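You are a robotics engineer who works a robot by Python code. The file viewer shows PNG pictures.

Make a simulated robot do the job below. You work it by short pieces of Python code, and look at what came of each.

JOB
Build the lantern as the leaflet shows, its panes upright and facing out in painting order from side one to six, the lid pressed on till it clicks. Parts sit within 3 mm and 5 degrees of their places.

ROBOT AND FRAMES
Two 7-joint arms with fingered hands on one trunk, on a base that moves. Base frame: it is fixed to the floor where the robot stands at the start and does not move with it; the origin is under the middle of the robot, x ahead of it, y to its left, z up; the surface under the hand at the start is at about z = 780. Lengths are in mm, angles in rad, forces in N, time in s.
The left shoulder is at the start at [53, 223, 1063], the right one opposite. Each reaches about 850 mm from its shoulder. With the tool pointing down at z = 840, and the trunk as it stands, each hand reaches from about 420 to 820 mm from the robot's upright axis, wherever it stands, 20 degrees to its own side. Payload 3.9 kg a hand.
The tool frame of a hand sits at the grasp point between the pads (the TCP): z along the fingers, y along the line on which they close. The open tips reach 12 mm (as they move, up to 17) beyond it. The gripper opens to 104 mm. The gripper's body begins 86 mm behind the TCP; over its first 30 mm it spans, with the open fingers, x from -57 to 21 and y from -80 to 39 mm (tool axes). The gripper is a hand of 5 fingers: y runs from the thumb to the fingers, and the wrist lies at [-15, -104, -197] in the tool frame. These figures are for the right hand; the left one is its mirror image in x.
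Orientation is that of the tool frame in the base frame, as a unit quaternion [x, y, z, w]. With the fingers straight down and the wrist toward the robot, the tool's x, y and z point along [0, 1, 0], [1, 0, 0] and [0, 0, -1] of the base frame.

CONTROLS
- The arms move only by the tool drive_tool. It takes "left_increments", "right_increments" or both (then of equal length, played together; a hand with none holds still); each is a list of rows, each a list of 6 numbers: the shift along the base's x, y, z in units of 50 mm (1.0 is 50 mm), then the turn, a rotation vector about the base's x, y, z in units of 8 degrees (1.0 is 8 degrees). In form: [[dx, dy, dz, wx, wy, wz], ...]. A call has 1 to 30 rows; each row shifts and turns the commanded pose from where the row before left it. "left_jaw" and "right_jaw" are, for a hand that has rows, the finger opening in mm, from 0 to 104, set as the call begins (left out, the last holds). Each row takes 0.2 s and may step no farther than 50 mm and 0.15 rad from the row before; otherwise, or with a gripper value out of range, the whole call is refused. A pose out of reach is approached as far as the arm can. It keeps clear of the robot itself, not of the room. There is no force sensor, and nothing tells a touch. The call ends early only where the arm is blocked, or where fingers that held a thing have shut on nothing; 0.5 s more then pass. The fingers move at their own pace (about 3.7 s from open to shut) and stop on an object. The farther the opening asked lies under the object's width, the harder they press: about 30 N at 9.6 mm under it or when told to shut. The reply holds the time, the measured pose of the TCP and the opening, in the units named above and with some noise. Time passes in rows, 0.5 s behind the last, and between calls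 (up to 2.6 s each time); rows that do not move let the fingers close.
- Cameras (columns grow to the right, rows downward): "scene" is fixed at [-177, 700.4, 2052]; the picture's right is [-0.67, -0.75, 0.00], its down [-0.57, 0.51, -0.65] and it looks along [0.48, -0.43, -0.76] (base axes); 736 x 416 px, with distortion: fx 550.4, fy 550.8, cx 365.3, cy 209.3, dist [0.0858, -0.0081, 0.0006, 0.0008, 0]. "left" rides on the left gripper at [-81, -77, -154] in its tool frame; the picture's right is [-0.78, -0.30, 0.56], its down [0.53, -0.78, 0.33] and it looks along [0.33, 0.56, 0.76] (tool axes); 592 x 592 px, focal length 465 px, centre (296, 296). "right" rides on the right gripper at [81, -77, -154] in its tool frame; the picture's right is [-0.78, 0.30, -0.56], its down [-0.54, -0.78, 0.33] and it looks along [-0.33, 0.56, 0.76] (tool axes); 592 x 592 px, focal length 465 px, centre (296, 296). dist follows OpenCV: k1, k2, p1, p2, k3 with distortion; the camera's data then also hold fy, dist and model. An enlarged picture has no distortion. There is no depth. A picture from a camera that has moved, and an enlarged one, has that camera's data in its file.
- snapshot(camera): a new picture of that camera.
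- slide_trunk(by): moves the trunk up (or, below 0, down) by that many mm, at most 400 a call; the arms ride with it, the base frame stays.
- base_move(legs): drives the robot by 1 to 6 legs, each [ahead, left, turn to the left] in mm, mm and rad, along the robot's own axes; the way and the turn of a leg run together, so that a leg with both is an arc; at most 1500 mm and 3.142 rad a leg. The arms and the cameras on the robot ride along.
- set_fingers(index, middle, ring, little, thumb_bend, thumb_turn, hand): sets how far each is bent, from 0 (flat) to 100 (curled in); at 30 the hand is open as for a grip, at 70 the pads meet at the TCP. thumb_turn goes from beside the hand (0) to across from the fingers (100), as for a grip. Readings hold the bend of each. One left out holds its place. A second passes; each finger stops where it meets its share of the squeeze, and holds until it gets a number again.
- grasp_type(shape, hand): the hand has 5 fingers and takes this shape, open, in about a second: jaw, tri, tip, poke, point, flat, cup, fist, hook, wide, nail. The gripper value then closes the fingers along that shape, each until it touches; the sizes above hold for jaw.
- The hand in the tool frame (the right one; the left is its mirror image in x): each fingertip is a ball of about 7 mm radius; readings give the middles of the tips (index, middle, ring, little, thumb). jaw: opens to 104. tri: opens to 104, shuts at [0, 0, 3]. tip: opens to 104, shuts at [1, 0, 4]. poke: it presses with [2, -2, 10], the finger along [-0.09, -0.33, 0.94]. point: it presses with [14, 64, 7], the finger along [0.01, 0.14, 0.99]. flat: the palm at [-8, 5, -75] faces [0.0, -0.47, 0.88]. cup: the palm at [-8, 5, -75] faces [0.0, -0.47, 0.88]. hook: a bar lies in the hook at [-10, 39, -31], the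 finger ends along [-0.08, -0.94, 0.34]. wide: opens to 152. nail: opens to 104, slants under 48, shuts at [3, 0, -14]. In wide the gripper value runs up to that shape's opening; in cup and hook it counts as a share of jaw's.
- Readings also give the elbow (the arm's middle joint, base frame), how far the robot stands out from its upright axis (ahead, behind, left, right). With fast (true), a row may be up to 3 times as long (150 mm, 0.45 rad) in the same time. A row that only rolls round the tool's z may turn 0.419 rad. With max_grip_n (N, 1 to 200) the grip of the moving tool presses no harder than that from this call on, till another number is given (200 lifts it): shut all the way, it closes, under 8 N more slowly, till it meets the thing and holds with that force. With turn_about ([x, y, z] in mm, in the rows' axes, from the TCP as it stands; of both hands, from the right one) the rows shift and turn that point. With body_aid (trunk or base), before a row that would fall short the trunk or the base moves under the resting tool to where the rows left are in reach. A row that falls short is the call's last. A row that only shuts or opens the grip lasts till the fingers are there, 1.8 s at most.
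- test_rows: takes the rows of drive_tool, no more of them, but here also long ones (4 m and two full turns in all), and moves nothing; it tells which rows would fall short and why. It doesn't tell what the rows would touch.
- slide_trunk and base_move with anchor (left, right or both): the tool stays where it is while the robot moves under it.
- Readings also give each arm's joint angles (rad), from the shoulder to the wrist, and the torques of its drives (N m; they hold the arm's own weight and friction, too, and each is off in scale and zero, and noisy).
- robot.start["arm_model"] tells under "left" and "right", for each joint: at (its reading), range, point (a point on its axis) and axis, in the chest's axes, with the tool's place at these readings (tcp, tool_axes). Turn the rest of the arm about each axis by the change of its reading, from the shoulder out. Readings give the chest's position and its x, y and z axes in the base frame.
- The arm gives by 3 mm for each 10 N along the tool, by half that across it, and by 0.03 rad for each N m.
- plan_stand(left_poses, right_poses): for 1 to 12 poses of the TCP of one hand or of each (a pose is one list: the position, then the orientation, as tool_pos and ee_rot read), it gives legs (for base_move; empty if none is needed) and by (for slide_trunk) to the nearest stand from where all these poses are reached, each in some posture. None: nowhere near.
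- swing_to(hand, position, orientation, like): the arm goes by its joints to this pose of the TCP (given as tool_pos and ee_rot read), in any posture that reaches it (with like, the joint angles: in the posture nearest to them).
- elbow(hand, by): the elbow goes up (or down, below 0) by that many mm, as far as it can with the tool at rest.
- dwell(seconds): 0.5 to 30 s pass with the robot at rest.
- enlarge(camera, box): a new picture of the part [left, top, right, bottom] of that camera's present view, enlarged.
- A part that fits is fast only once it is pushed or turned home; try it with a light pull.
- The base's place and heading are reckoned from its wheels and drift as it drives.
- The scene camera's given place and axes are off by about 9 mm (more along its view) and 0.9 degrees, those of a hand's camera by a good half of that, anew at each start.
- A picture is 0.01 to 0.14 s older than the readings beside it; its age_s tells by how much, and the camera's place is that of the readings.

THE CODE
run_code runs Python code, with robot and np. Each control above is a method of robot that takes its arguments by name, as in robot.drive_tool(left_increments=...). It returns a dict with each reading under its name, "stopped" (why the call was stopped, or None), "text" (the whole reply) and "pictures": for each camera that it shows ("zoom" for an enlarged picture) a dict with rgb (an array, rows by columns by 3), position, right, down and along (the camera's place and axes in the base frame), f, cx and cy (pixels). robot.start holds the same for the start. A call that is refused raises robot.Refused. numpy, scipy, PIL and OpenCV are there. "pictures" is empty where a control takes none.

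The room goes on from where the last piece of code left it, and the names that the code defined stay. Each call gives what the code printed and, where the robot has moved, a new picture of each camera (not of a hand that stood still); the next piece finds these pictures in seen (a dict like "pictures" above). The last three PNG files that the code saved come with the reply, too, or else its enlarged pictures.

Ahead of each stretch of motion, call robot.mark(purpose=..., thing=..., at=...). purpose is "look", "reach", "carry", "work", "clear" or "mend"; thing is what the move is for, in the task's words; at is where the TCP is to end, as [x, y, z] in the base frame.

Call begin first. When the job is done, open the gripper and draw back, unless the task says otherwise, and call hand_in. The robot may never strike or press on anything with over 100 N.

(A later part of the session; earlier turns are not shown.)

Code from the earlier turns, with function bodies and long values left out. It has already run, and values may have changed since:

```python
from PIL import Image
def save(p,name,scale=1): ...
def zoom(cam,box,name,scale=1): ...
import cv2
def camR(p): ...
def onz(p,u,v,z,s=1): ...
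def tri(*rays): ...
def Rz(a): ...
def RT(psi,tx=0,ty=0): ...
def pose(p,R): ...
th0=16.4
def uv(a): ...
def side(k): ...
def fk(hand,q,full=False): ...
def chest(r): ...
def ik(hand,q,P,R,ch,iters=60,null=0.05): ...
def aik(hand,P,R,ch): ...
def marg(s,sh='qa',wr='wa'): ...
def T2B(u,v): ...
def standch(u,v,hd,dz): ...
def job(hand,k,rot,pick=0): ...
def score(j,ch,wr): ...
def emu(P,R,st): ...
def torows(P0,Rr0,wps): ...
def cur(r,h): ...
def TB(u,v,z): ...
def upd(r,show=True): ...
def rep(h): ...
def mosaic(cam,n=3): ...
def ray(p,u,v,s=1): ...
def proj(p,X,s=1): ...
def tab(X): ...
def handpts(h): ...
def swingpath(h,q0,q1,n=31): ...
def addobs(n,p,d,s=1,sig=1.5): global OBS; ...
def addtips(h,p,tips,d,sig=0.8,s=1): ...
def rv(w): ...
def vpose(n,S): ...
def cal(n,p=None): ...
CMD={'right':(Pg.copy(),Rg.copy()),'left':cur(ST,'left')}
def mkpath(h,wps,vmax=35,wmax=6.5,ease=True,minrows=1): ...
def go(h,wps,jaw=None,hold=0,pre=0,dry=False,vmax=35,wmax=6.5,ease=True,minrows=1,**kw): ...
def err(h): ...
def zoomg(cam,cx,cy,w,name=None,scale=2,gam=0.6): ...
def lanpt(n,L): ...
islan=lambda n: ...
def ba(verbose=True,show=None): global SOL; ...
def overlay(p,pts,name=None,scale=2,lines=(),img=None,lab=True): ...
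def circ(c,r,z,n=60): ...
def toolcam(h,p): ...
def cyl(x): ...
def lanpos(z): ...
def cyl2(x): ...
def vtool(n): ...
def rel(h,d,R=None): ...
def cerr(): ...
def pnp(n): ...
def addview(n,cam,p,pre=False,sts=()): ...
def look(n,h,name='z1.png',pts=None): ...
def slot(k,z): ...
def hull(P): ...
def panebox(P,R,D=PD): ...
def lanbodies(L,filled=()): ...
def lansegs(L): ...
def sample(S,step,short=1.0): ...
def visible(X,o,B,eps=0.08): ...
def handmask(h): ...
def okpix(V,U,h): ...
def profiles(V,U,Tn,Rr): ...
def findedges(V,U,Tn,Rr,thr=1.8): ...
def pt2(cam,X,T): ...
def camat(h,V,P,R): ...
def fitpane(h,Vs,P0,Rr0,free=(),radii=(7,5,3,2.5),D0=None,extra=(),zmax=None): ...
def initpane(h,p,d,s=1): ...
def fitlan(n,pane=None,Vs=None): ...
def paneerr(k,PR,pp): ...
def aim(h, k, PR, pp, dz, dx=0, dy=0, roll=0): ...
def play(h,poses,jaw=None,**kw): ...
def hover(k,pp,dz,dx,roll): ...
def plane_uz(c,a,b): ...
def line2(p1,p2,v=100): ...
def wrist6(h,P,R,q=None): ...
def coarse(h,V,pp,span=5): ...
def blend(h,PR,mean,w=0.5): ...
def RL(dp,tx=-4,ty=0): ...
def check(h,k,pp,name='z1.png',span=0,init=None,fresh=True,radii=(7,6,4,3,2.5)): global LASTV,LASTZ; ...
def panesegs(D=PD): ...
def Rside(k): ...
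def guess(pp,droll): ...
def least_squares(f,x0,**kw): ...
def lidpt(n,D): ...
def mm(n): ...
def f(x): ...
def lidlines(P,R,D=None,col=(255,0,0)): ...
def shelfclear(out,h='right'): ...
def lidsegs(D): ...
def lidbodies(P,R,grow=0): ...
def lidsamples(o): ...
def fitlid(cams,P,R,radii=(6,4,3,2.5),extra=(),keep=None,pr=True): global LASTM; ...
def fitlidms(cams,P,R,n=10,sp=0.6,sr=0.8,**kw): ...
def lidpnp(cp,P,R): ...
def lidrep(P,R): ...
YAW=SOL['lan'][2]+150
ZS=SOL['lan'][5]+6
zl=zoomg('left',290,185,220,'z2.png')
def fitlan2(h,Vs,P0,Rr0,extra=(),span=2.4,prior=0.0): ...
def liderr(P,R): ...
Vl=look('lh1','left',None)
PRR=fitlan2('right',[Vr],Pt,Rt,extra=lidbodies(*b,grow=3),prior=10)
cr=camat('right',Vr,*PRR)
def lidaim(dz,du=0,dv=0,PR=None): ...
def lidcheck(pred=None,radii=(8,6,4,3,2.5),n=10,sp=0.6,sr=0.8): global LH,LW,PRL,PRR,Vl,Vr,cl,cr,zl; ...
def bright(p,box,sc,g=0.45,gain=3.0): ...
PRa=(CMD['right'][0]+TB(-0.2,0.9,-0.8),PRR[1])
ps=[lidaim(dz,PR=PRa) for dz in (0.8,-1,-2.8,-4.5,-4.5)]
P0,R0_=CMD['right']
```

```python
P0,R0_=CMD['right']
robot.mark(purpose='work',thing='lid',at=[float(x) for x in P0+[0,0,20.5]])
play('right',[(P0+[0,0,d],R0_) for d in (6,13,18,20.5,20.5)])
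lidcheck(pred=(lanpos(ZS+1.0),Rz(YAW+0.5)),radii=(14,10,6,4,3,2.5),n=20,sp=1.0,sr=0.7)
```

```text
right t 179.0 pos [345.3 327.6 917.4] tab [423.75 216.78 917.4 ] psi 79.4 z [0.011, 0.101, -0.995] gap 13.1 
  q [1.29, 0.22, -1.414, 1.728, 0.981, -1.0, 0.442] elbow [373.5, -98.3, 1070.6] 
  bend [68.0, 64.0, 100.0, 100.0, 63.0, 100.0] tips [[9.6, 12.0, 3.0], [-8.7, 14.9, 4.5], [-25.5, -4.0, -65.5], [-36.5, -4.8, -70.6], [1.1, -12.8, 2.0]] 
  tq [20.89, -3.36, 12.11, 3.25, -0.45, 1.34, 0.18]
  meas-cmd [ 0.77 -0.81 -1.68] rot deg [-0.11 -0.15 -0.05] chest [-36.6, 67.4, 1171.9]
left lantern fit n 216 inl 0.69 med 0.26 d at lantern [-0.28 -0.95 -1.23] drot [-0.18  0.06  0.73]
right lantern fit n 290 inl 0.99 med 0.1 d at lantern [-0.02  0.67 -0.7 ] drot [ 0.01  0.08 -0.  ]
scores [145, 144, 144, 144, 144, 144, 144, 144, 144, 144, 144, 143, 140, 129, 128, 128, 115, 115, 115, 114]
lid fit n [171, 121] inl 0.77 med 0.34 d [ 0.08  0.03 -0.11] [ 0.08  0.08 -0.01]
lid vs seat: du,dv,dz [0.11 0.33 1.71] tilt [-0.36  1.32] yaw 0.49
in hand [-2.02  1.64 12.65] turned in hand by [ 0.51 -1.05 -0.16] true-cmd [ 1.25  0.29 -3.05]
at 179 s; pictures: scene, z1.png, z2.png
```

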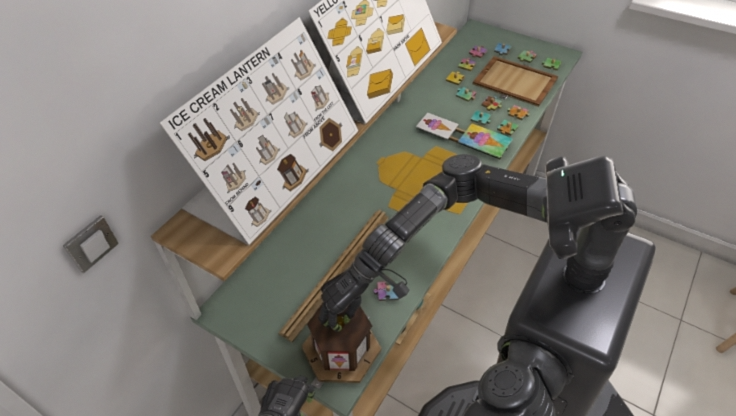

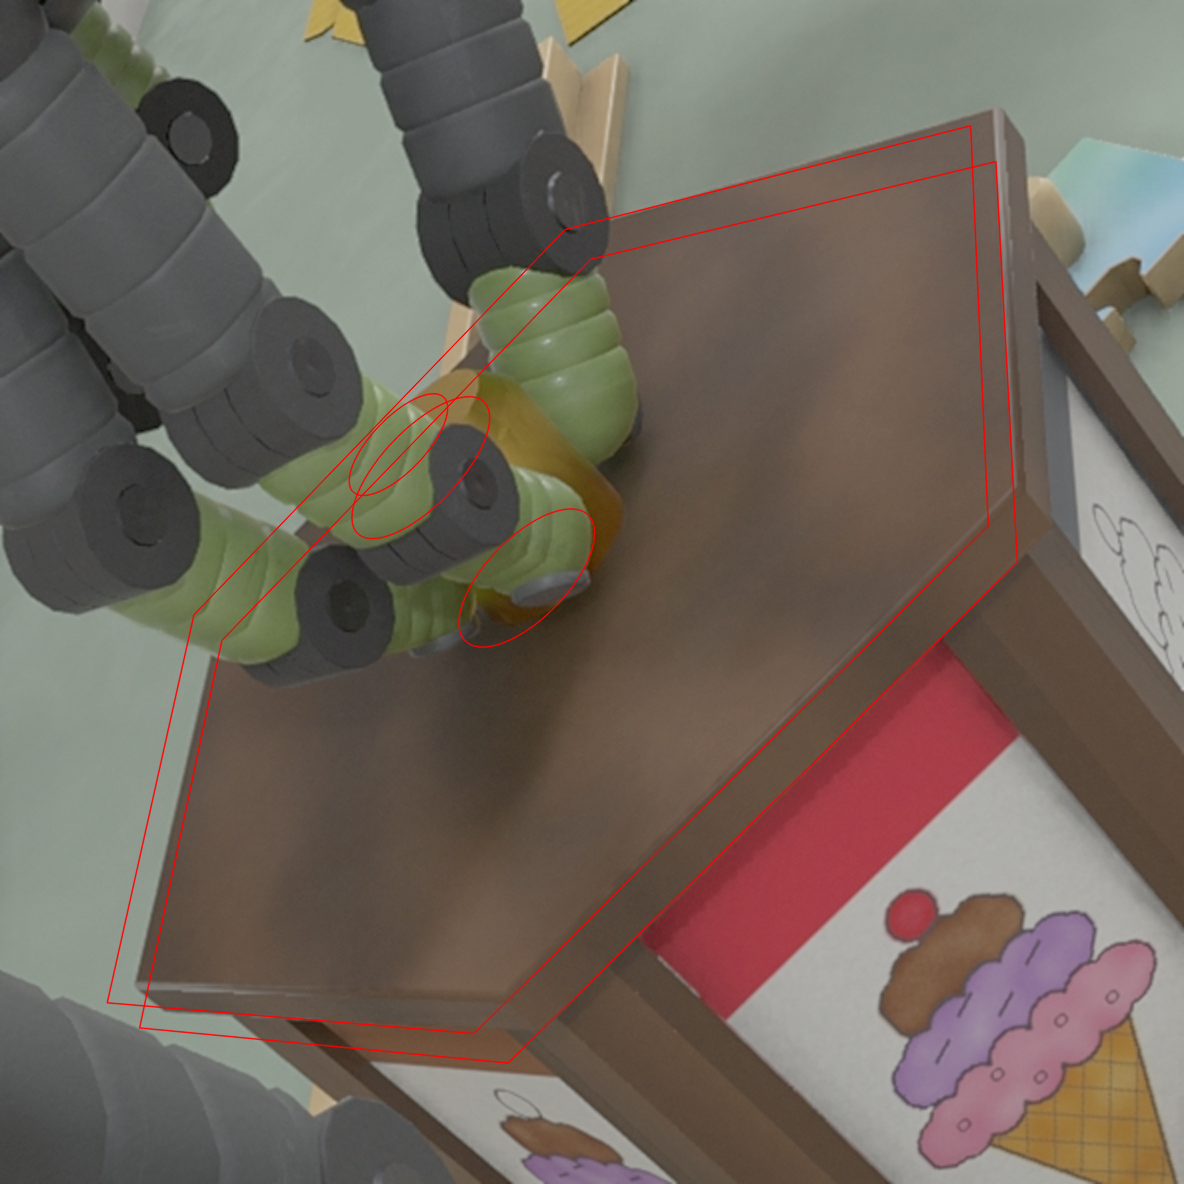

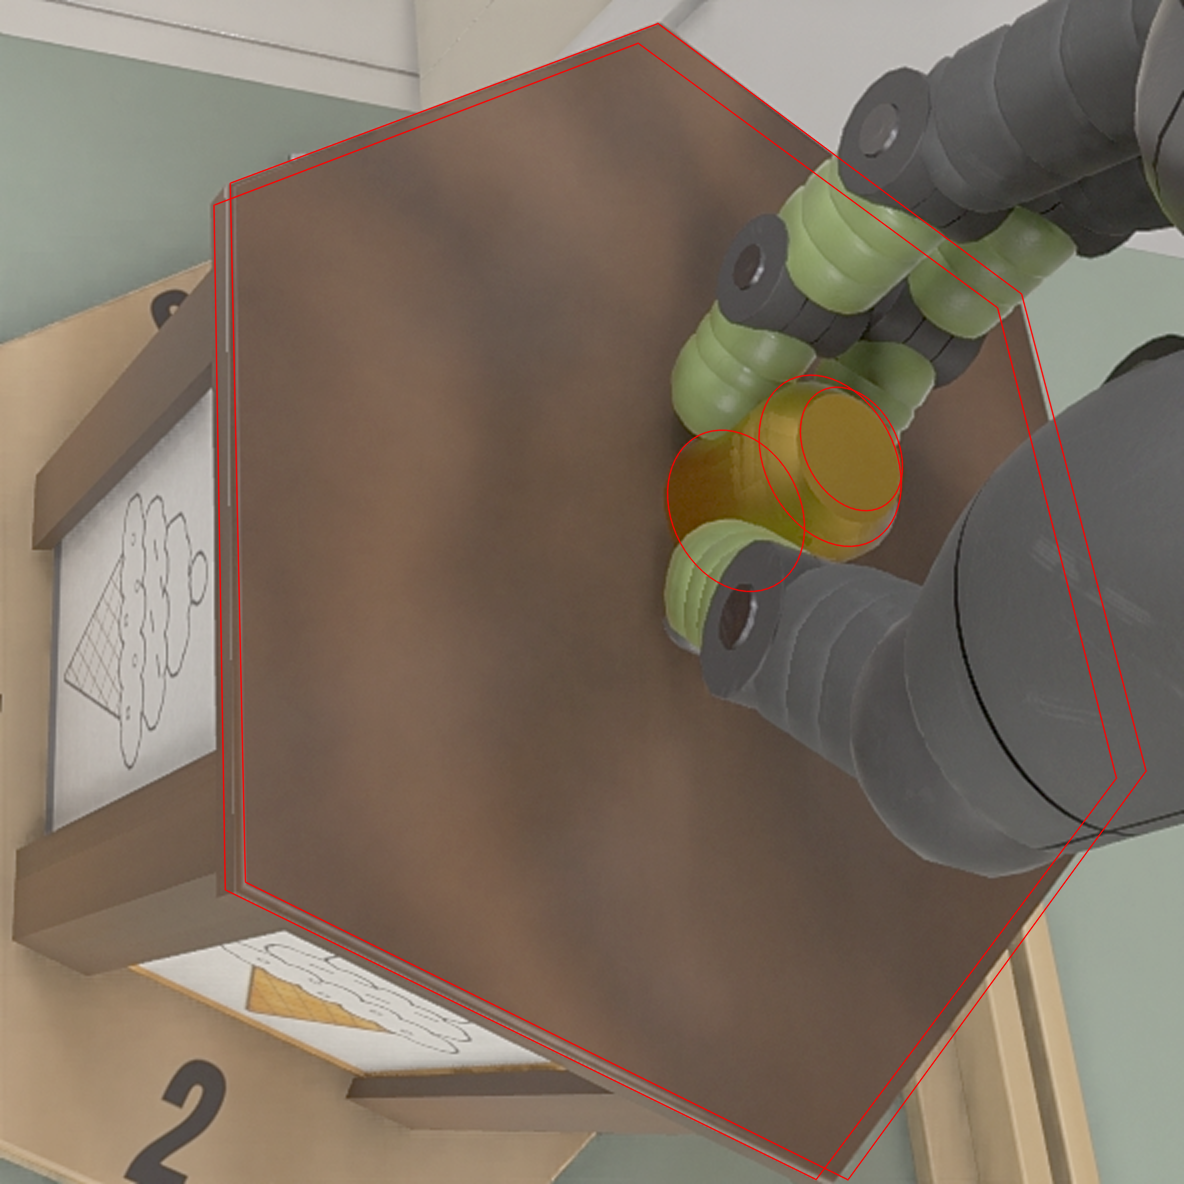

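```python
L0=(lanpos(ZS+0.72)+TB(-0.2,0.1,0),Rz(YAW+0.54))
PRL=fitlan2('left',[Vl],*vtool('lh1'),extra=lidbodies(*L0,grow=4),span=4)
cl=camat('left',zl,*PRL)
LW=fitlidms([(cl,'left'),(cr,'right')],*L0,n=20,sp=1.0,sr=0.7,radii=(14,10,6,4,3,2.5));liderr(*LW)
LH=(PRR[1].T@(LW[0]-PRR[0]),PRR[1].T@LW[1]);print(LH[0])
overlay(cl,{},'z1.png',lines=lidlines(*LW));
```

```text
left lantern fit n 390 inl 0.98 med 0.09 d at lantern [-0.69  1.11  0.64] drot [-0.46  0.19  0.05]
scores [225, 221, 221, 221, 221, 221, 221, 221, 221, 221, 221, 221, 221, 195, 182, 180, 179, 179, 176, 112]
lid fit n [289, 142] inl 0.74 med 0.36 d [-0.   -0.01 -0.  ] [-0.01  0.   -0.  ]
lid vs seat: du,dv,dz [-0.19  0.14  0.72] tilt [-0.27  0.35] yaw 0.53
[-1.85  1.24 13.61]
at 179 s; pictures: z1.png
```

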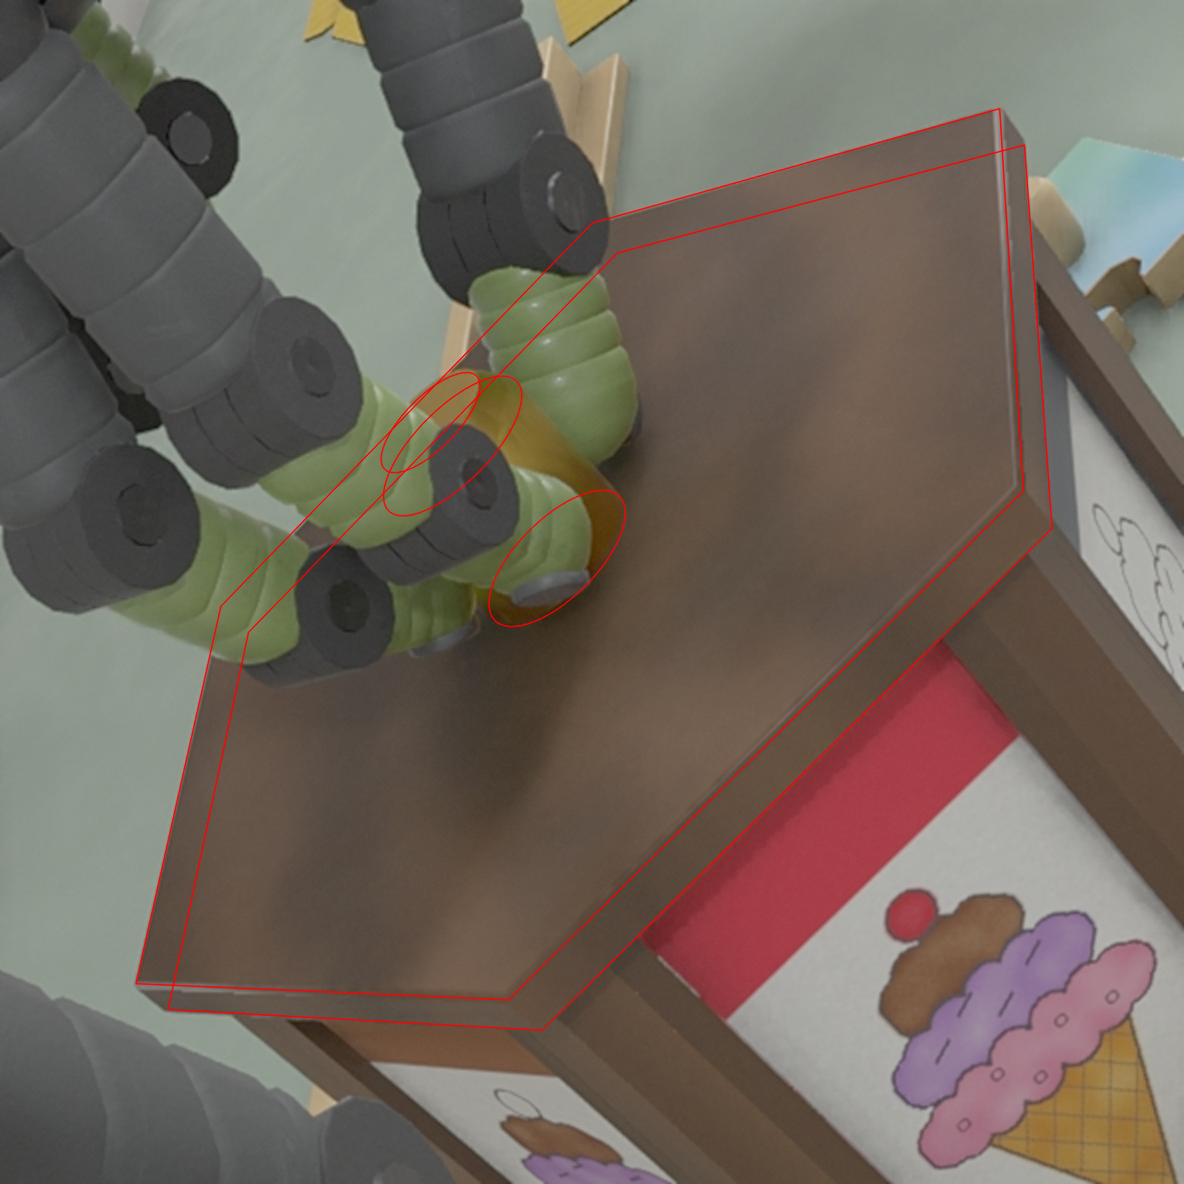

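```python
Pk=TB(455,0,965);Rk=RT(th0+55,-6)
robot.mark(purpose='clear',thing='lid',at=[float(x) for x in Pk])
P0,R0_=CMD['right']
W=[(P0+[0,0,32],R0_,18),(P0+TB(3,-25,46),R0_),(Pk,Rk)]
go('right',W,dry=True)
go('right',[],jaw=44,hold=1)
go('right',W)
Vr=look('rend','right',None);Vl=look('lend','left',None)
PRL=fitlan2('left',[Vl],*vtool('lend'),extra=lidbodies(*L0,grow=4),span=4);PRR=fitlan2('right',[Vr],*vtool('rend'),extra=lidbodies(*L0,grow=4),span=4)
cl=camat('left',zoomg('left',292,188,200),*PRL);cr=camat('right',Vr,*PRR)
LW=fitlidms([(cl,'left'),(cr,'right')],*L0,n=12,sp=1.0,sr=0.7,radii=(14,10,6,4,3,2.5));liderr(*LW)
zoomg('left',335,235,290,'z1.png')
u_=proj(camat('right',robot.snapshot(camera='right')['pictures']['right'],*PRR),lanpos(850))[0];print(u_)
zoomg('right',u_[0],u_[1],300,'z2.png');zoom('scene',[290,285,395,390],'z3.png',2);
```

```text
10 rows; every row is in reach
right 
right t 180.8 pos [346.1 328.  918.2] tab [424.63 216.94 918.2 ] psi 79.4 z [0.011, 0.099, -0.995] gap 43.8 
  q [1.293, 0.216, -1.412, 1.724, 0.988, -1.005, 0.44] elbow [377.1, -95.6, 1073.0] 
  bend [53.0, 53.0, 95.0, 97.0, 54.0, 100.0] tips [[9.7, 28.1, 4.1], [-8.9, 28.7, 4.3], [-24.6, -7.4, -56.5], [-35.9, -7.7, -63.0], [0.1, -29.4, 3.3]] 
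  tq [19.16, -2.38, 8.96, 2.8, -0.27, 0.59, 0.18]
  meas-cmd [ 1.65 -0.66 -0.88] rot deg [-0.21 -0.11 -0.05] chest [-36.6, 65.9, 1170.9]
right t 183.3 pos [437.4 127.8 963.6] tab [455.69  -0.9  963.6 ] psi 71.33 z [0.039, 0.101, -0.994] gap 44.5 
  q [1.312, 0.822, -1.267, 2.004, 1.264, -0.99, 0.22] elbow [348.7, -289.7, 1104.8] 
  bend [53.0, 53.0, 95.0, 96.0, 53.0, 100.0] tips [[9.7, 28.1, 4.1], [-8.9, 28.7, 4.3], [-24.6, -7.4, -56.5], [-37.7, -8.4, -61.3], [0.1, -29.4, 3.3]] 
  tq [17.74, 2.76, 9.5, 2.02, -0.01, 0.65, 0.15]
  meas-cmd [ 0.69 -0.9  -1.4 ] rot deg [ 0.02 -0.33 -0.09] chest [-36.8, 66.0, 1169.8]
left lantern fit n 380 inl 0.98 med 0.08 d at lantern [-0.99  0.93 -0.16] drot [ 0.03  0.01 -0.09]
right lantern fit n 213 inl 0.99 med 0.09 d at lantern [-0.16  0.67 -0.4 ] drot [0.04 0.09 0.02]
scores [232, 232, 232, 232, 232, 232, 232, 232, 232, 232, 232, 232]
lid fit n [318, 199] inl 0.66 med 0.41 d [ 0.01 -0.03 -0.03] [-0.02 -0.01 -0.02]
lid vs seat: du,dv,dz [-0.02 -0.45  0.39] tilt [-0.34  0.23] yaw 0.59
[ 92.15 122.29]
z3.png 4.02 times; it has an f, cx and cy of its own
at 183 s; pictures: scene, right, z1.png, z2.png, z3.png
```

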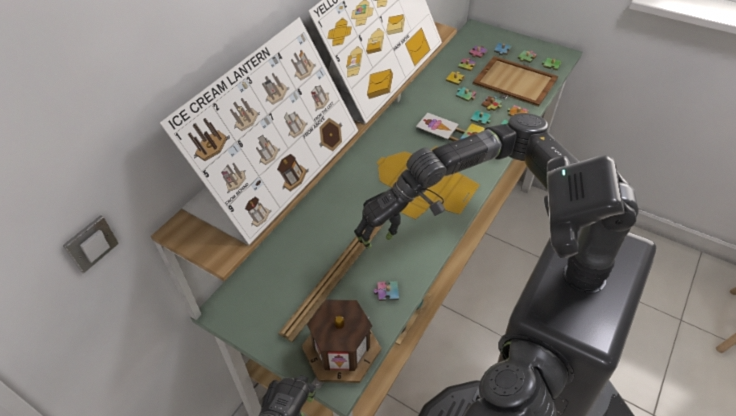

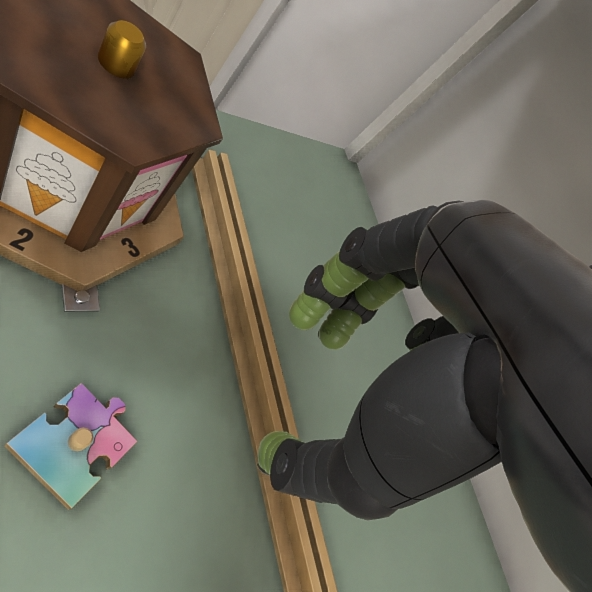

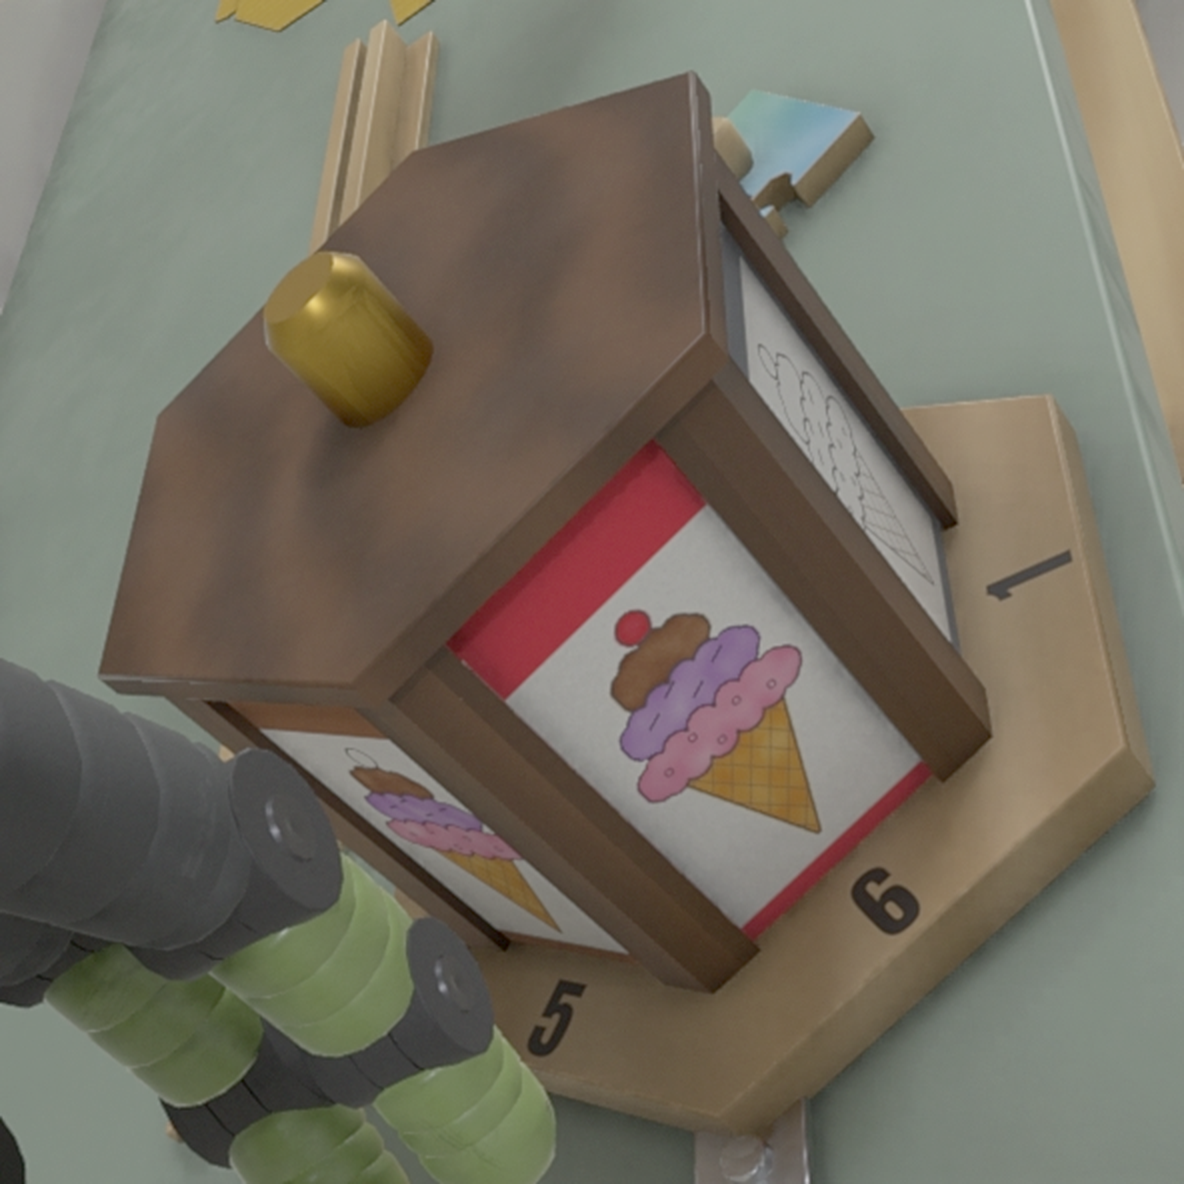

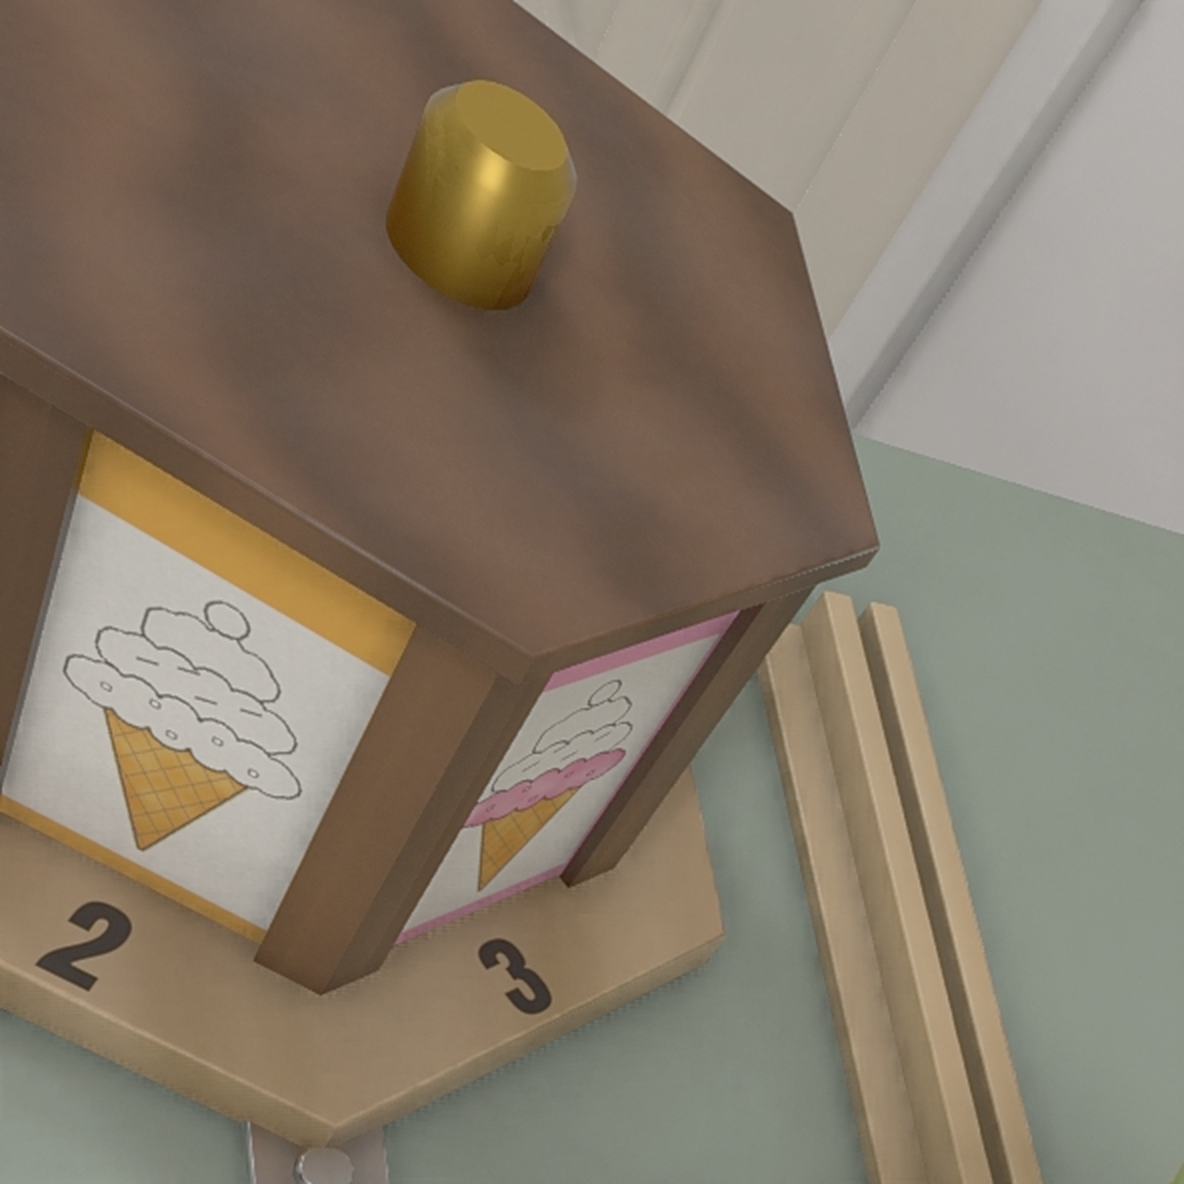

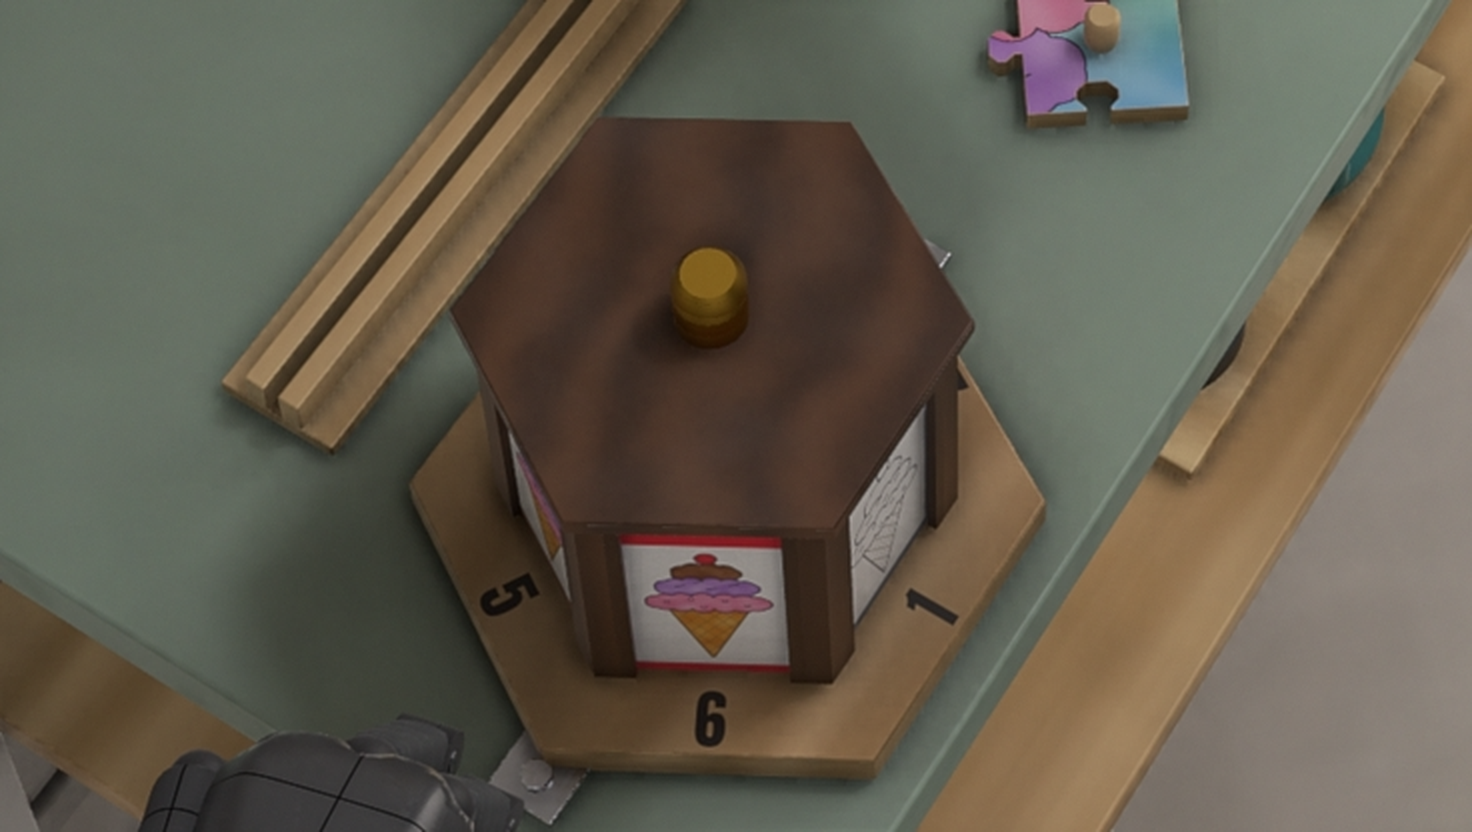

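```python
a=robot.start['pictures']['scene']['rgb'];b=robot.snapshot(camera='scene')['pictures']['scene']['rgb']
Image.fromarray(cv2.resize(np.hstack([a[:,140:600],b[:,140:600]]),None,fx=2,fy=2,interpolation=cv2.INTER_CUBIC)).save('z1.png')
```

```text
at 183 s; pictures: z1.png
```

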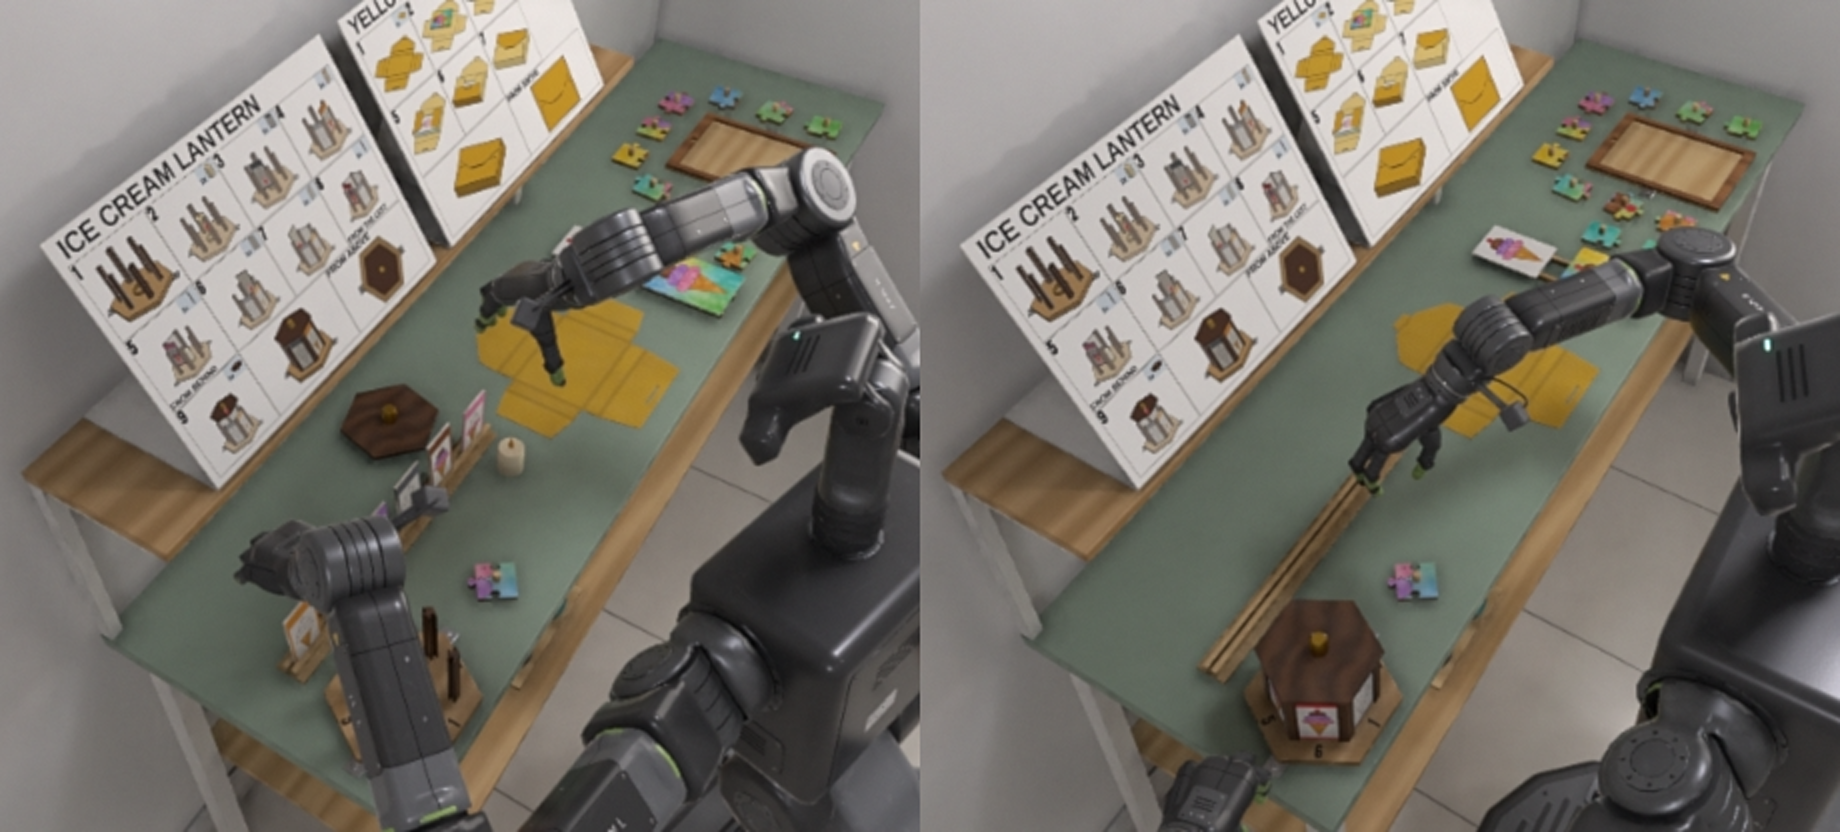

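Request:
hand_in()

```text
Handed in.
```

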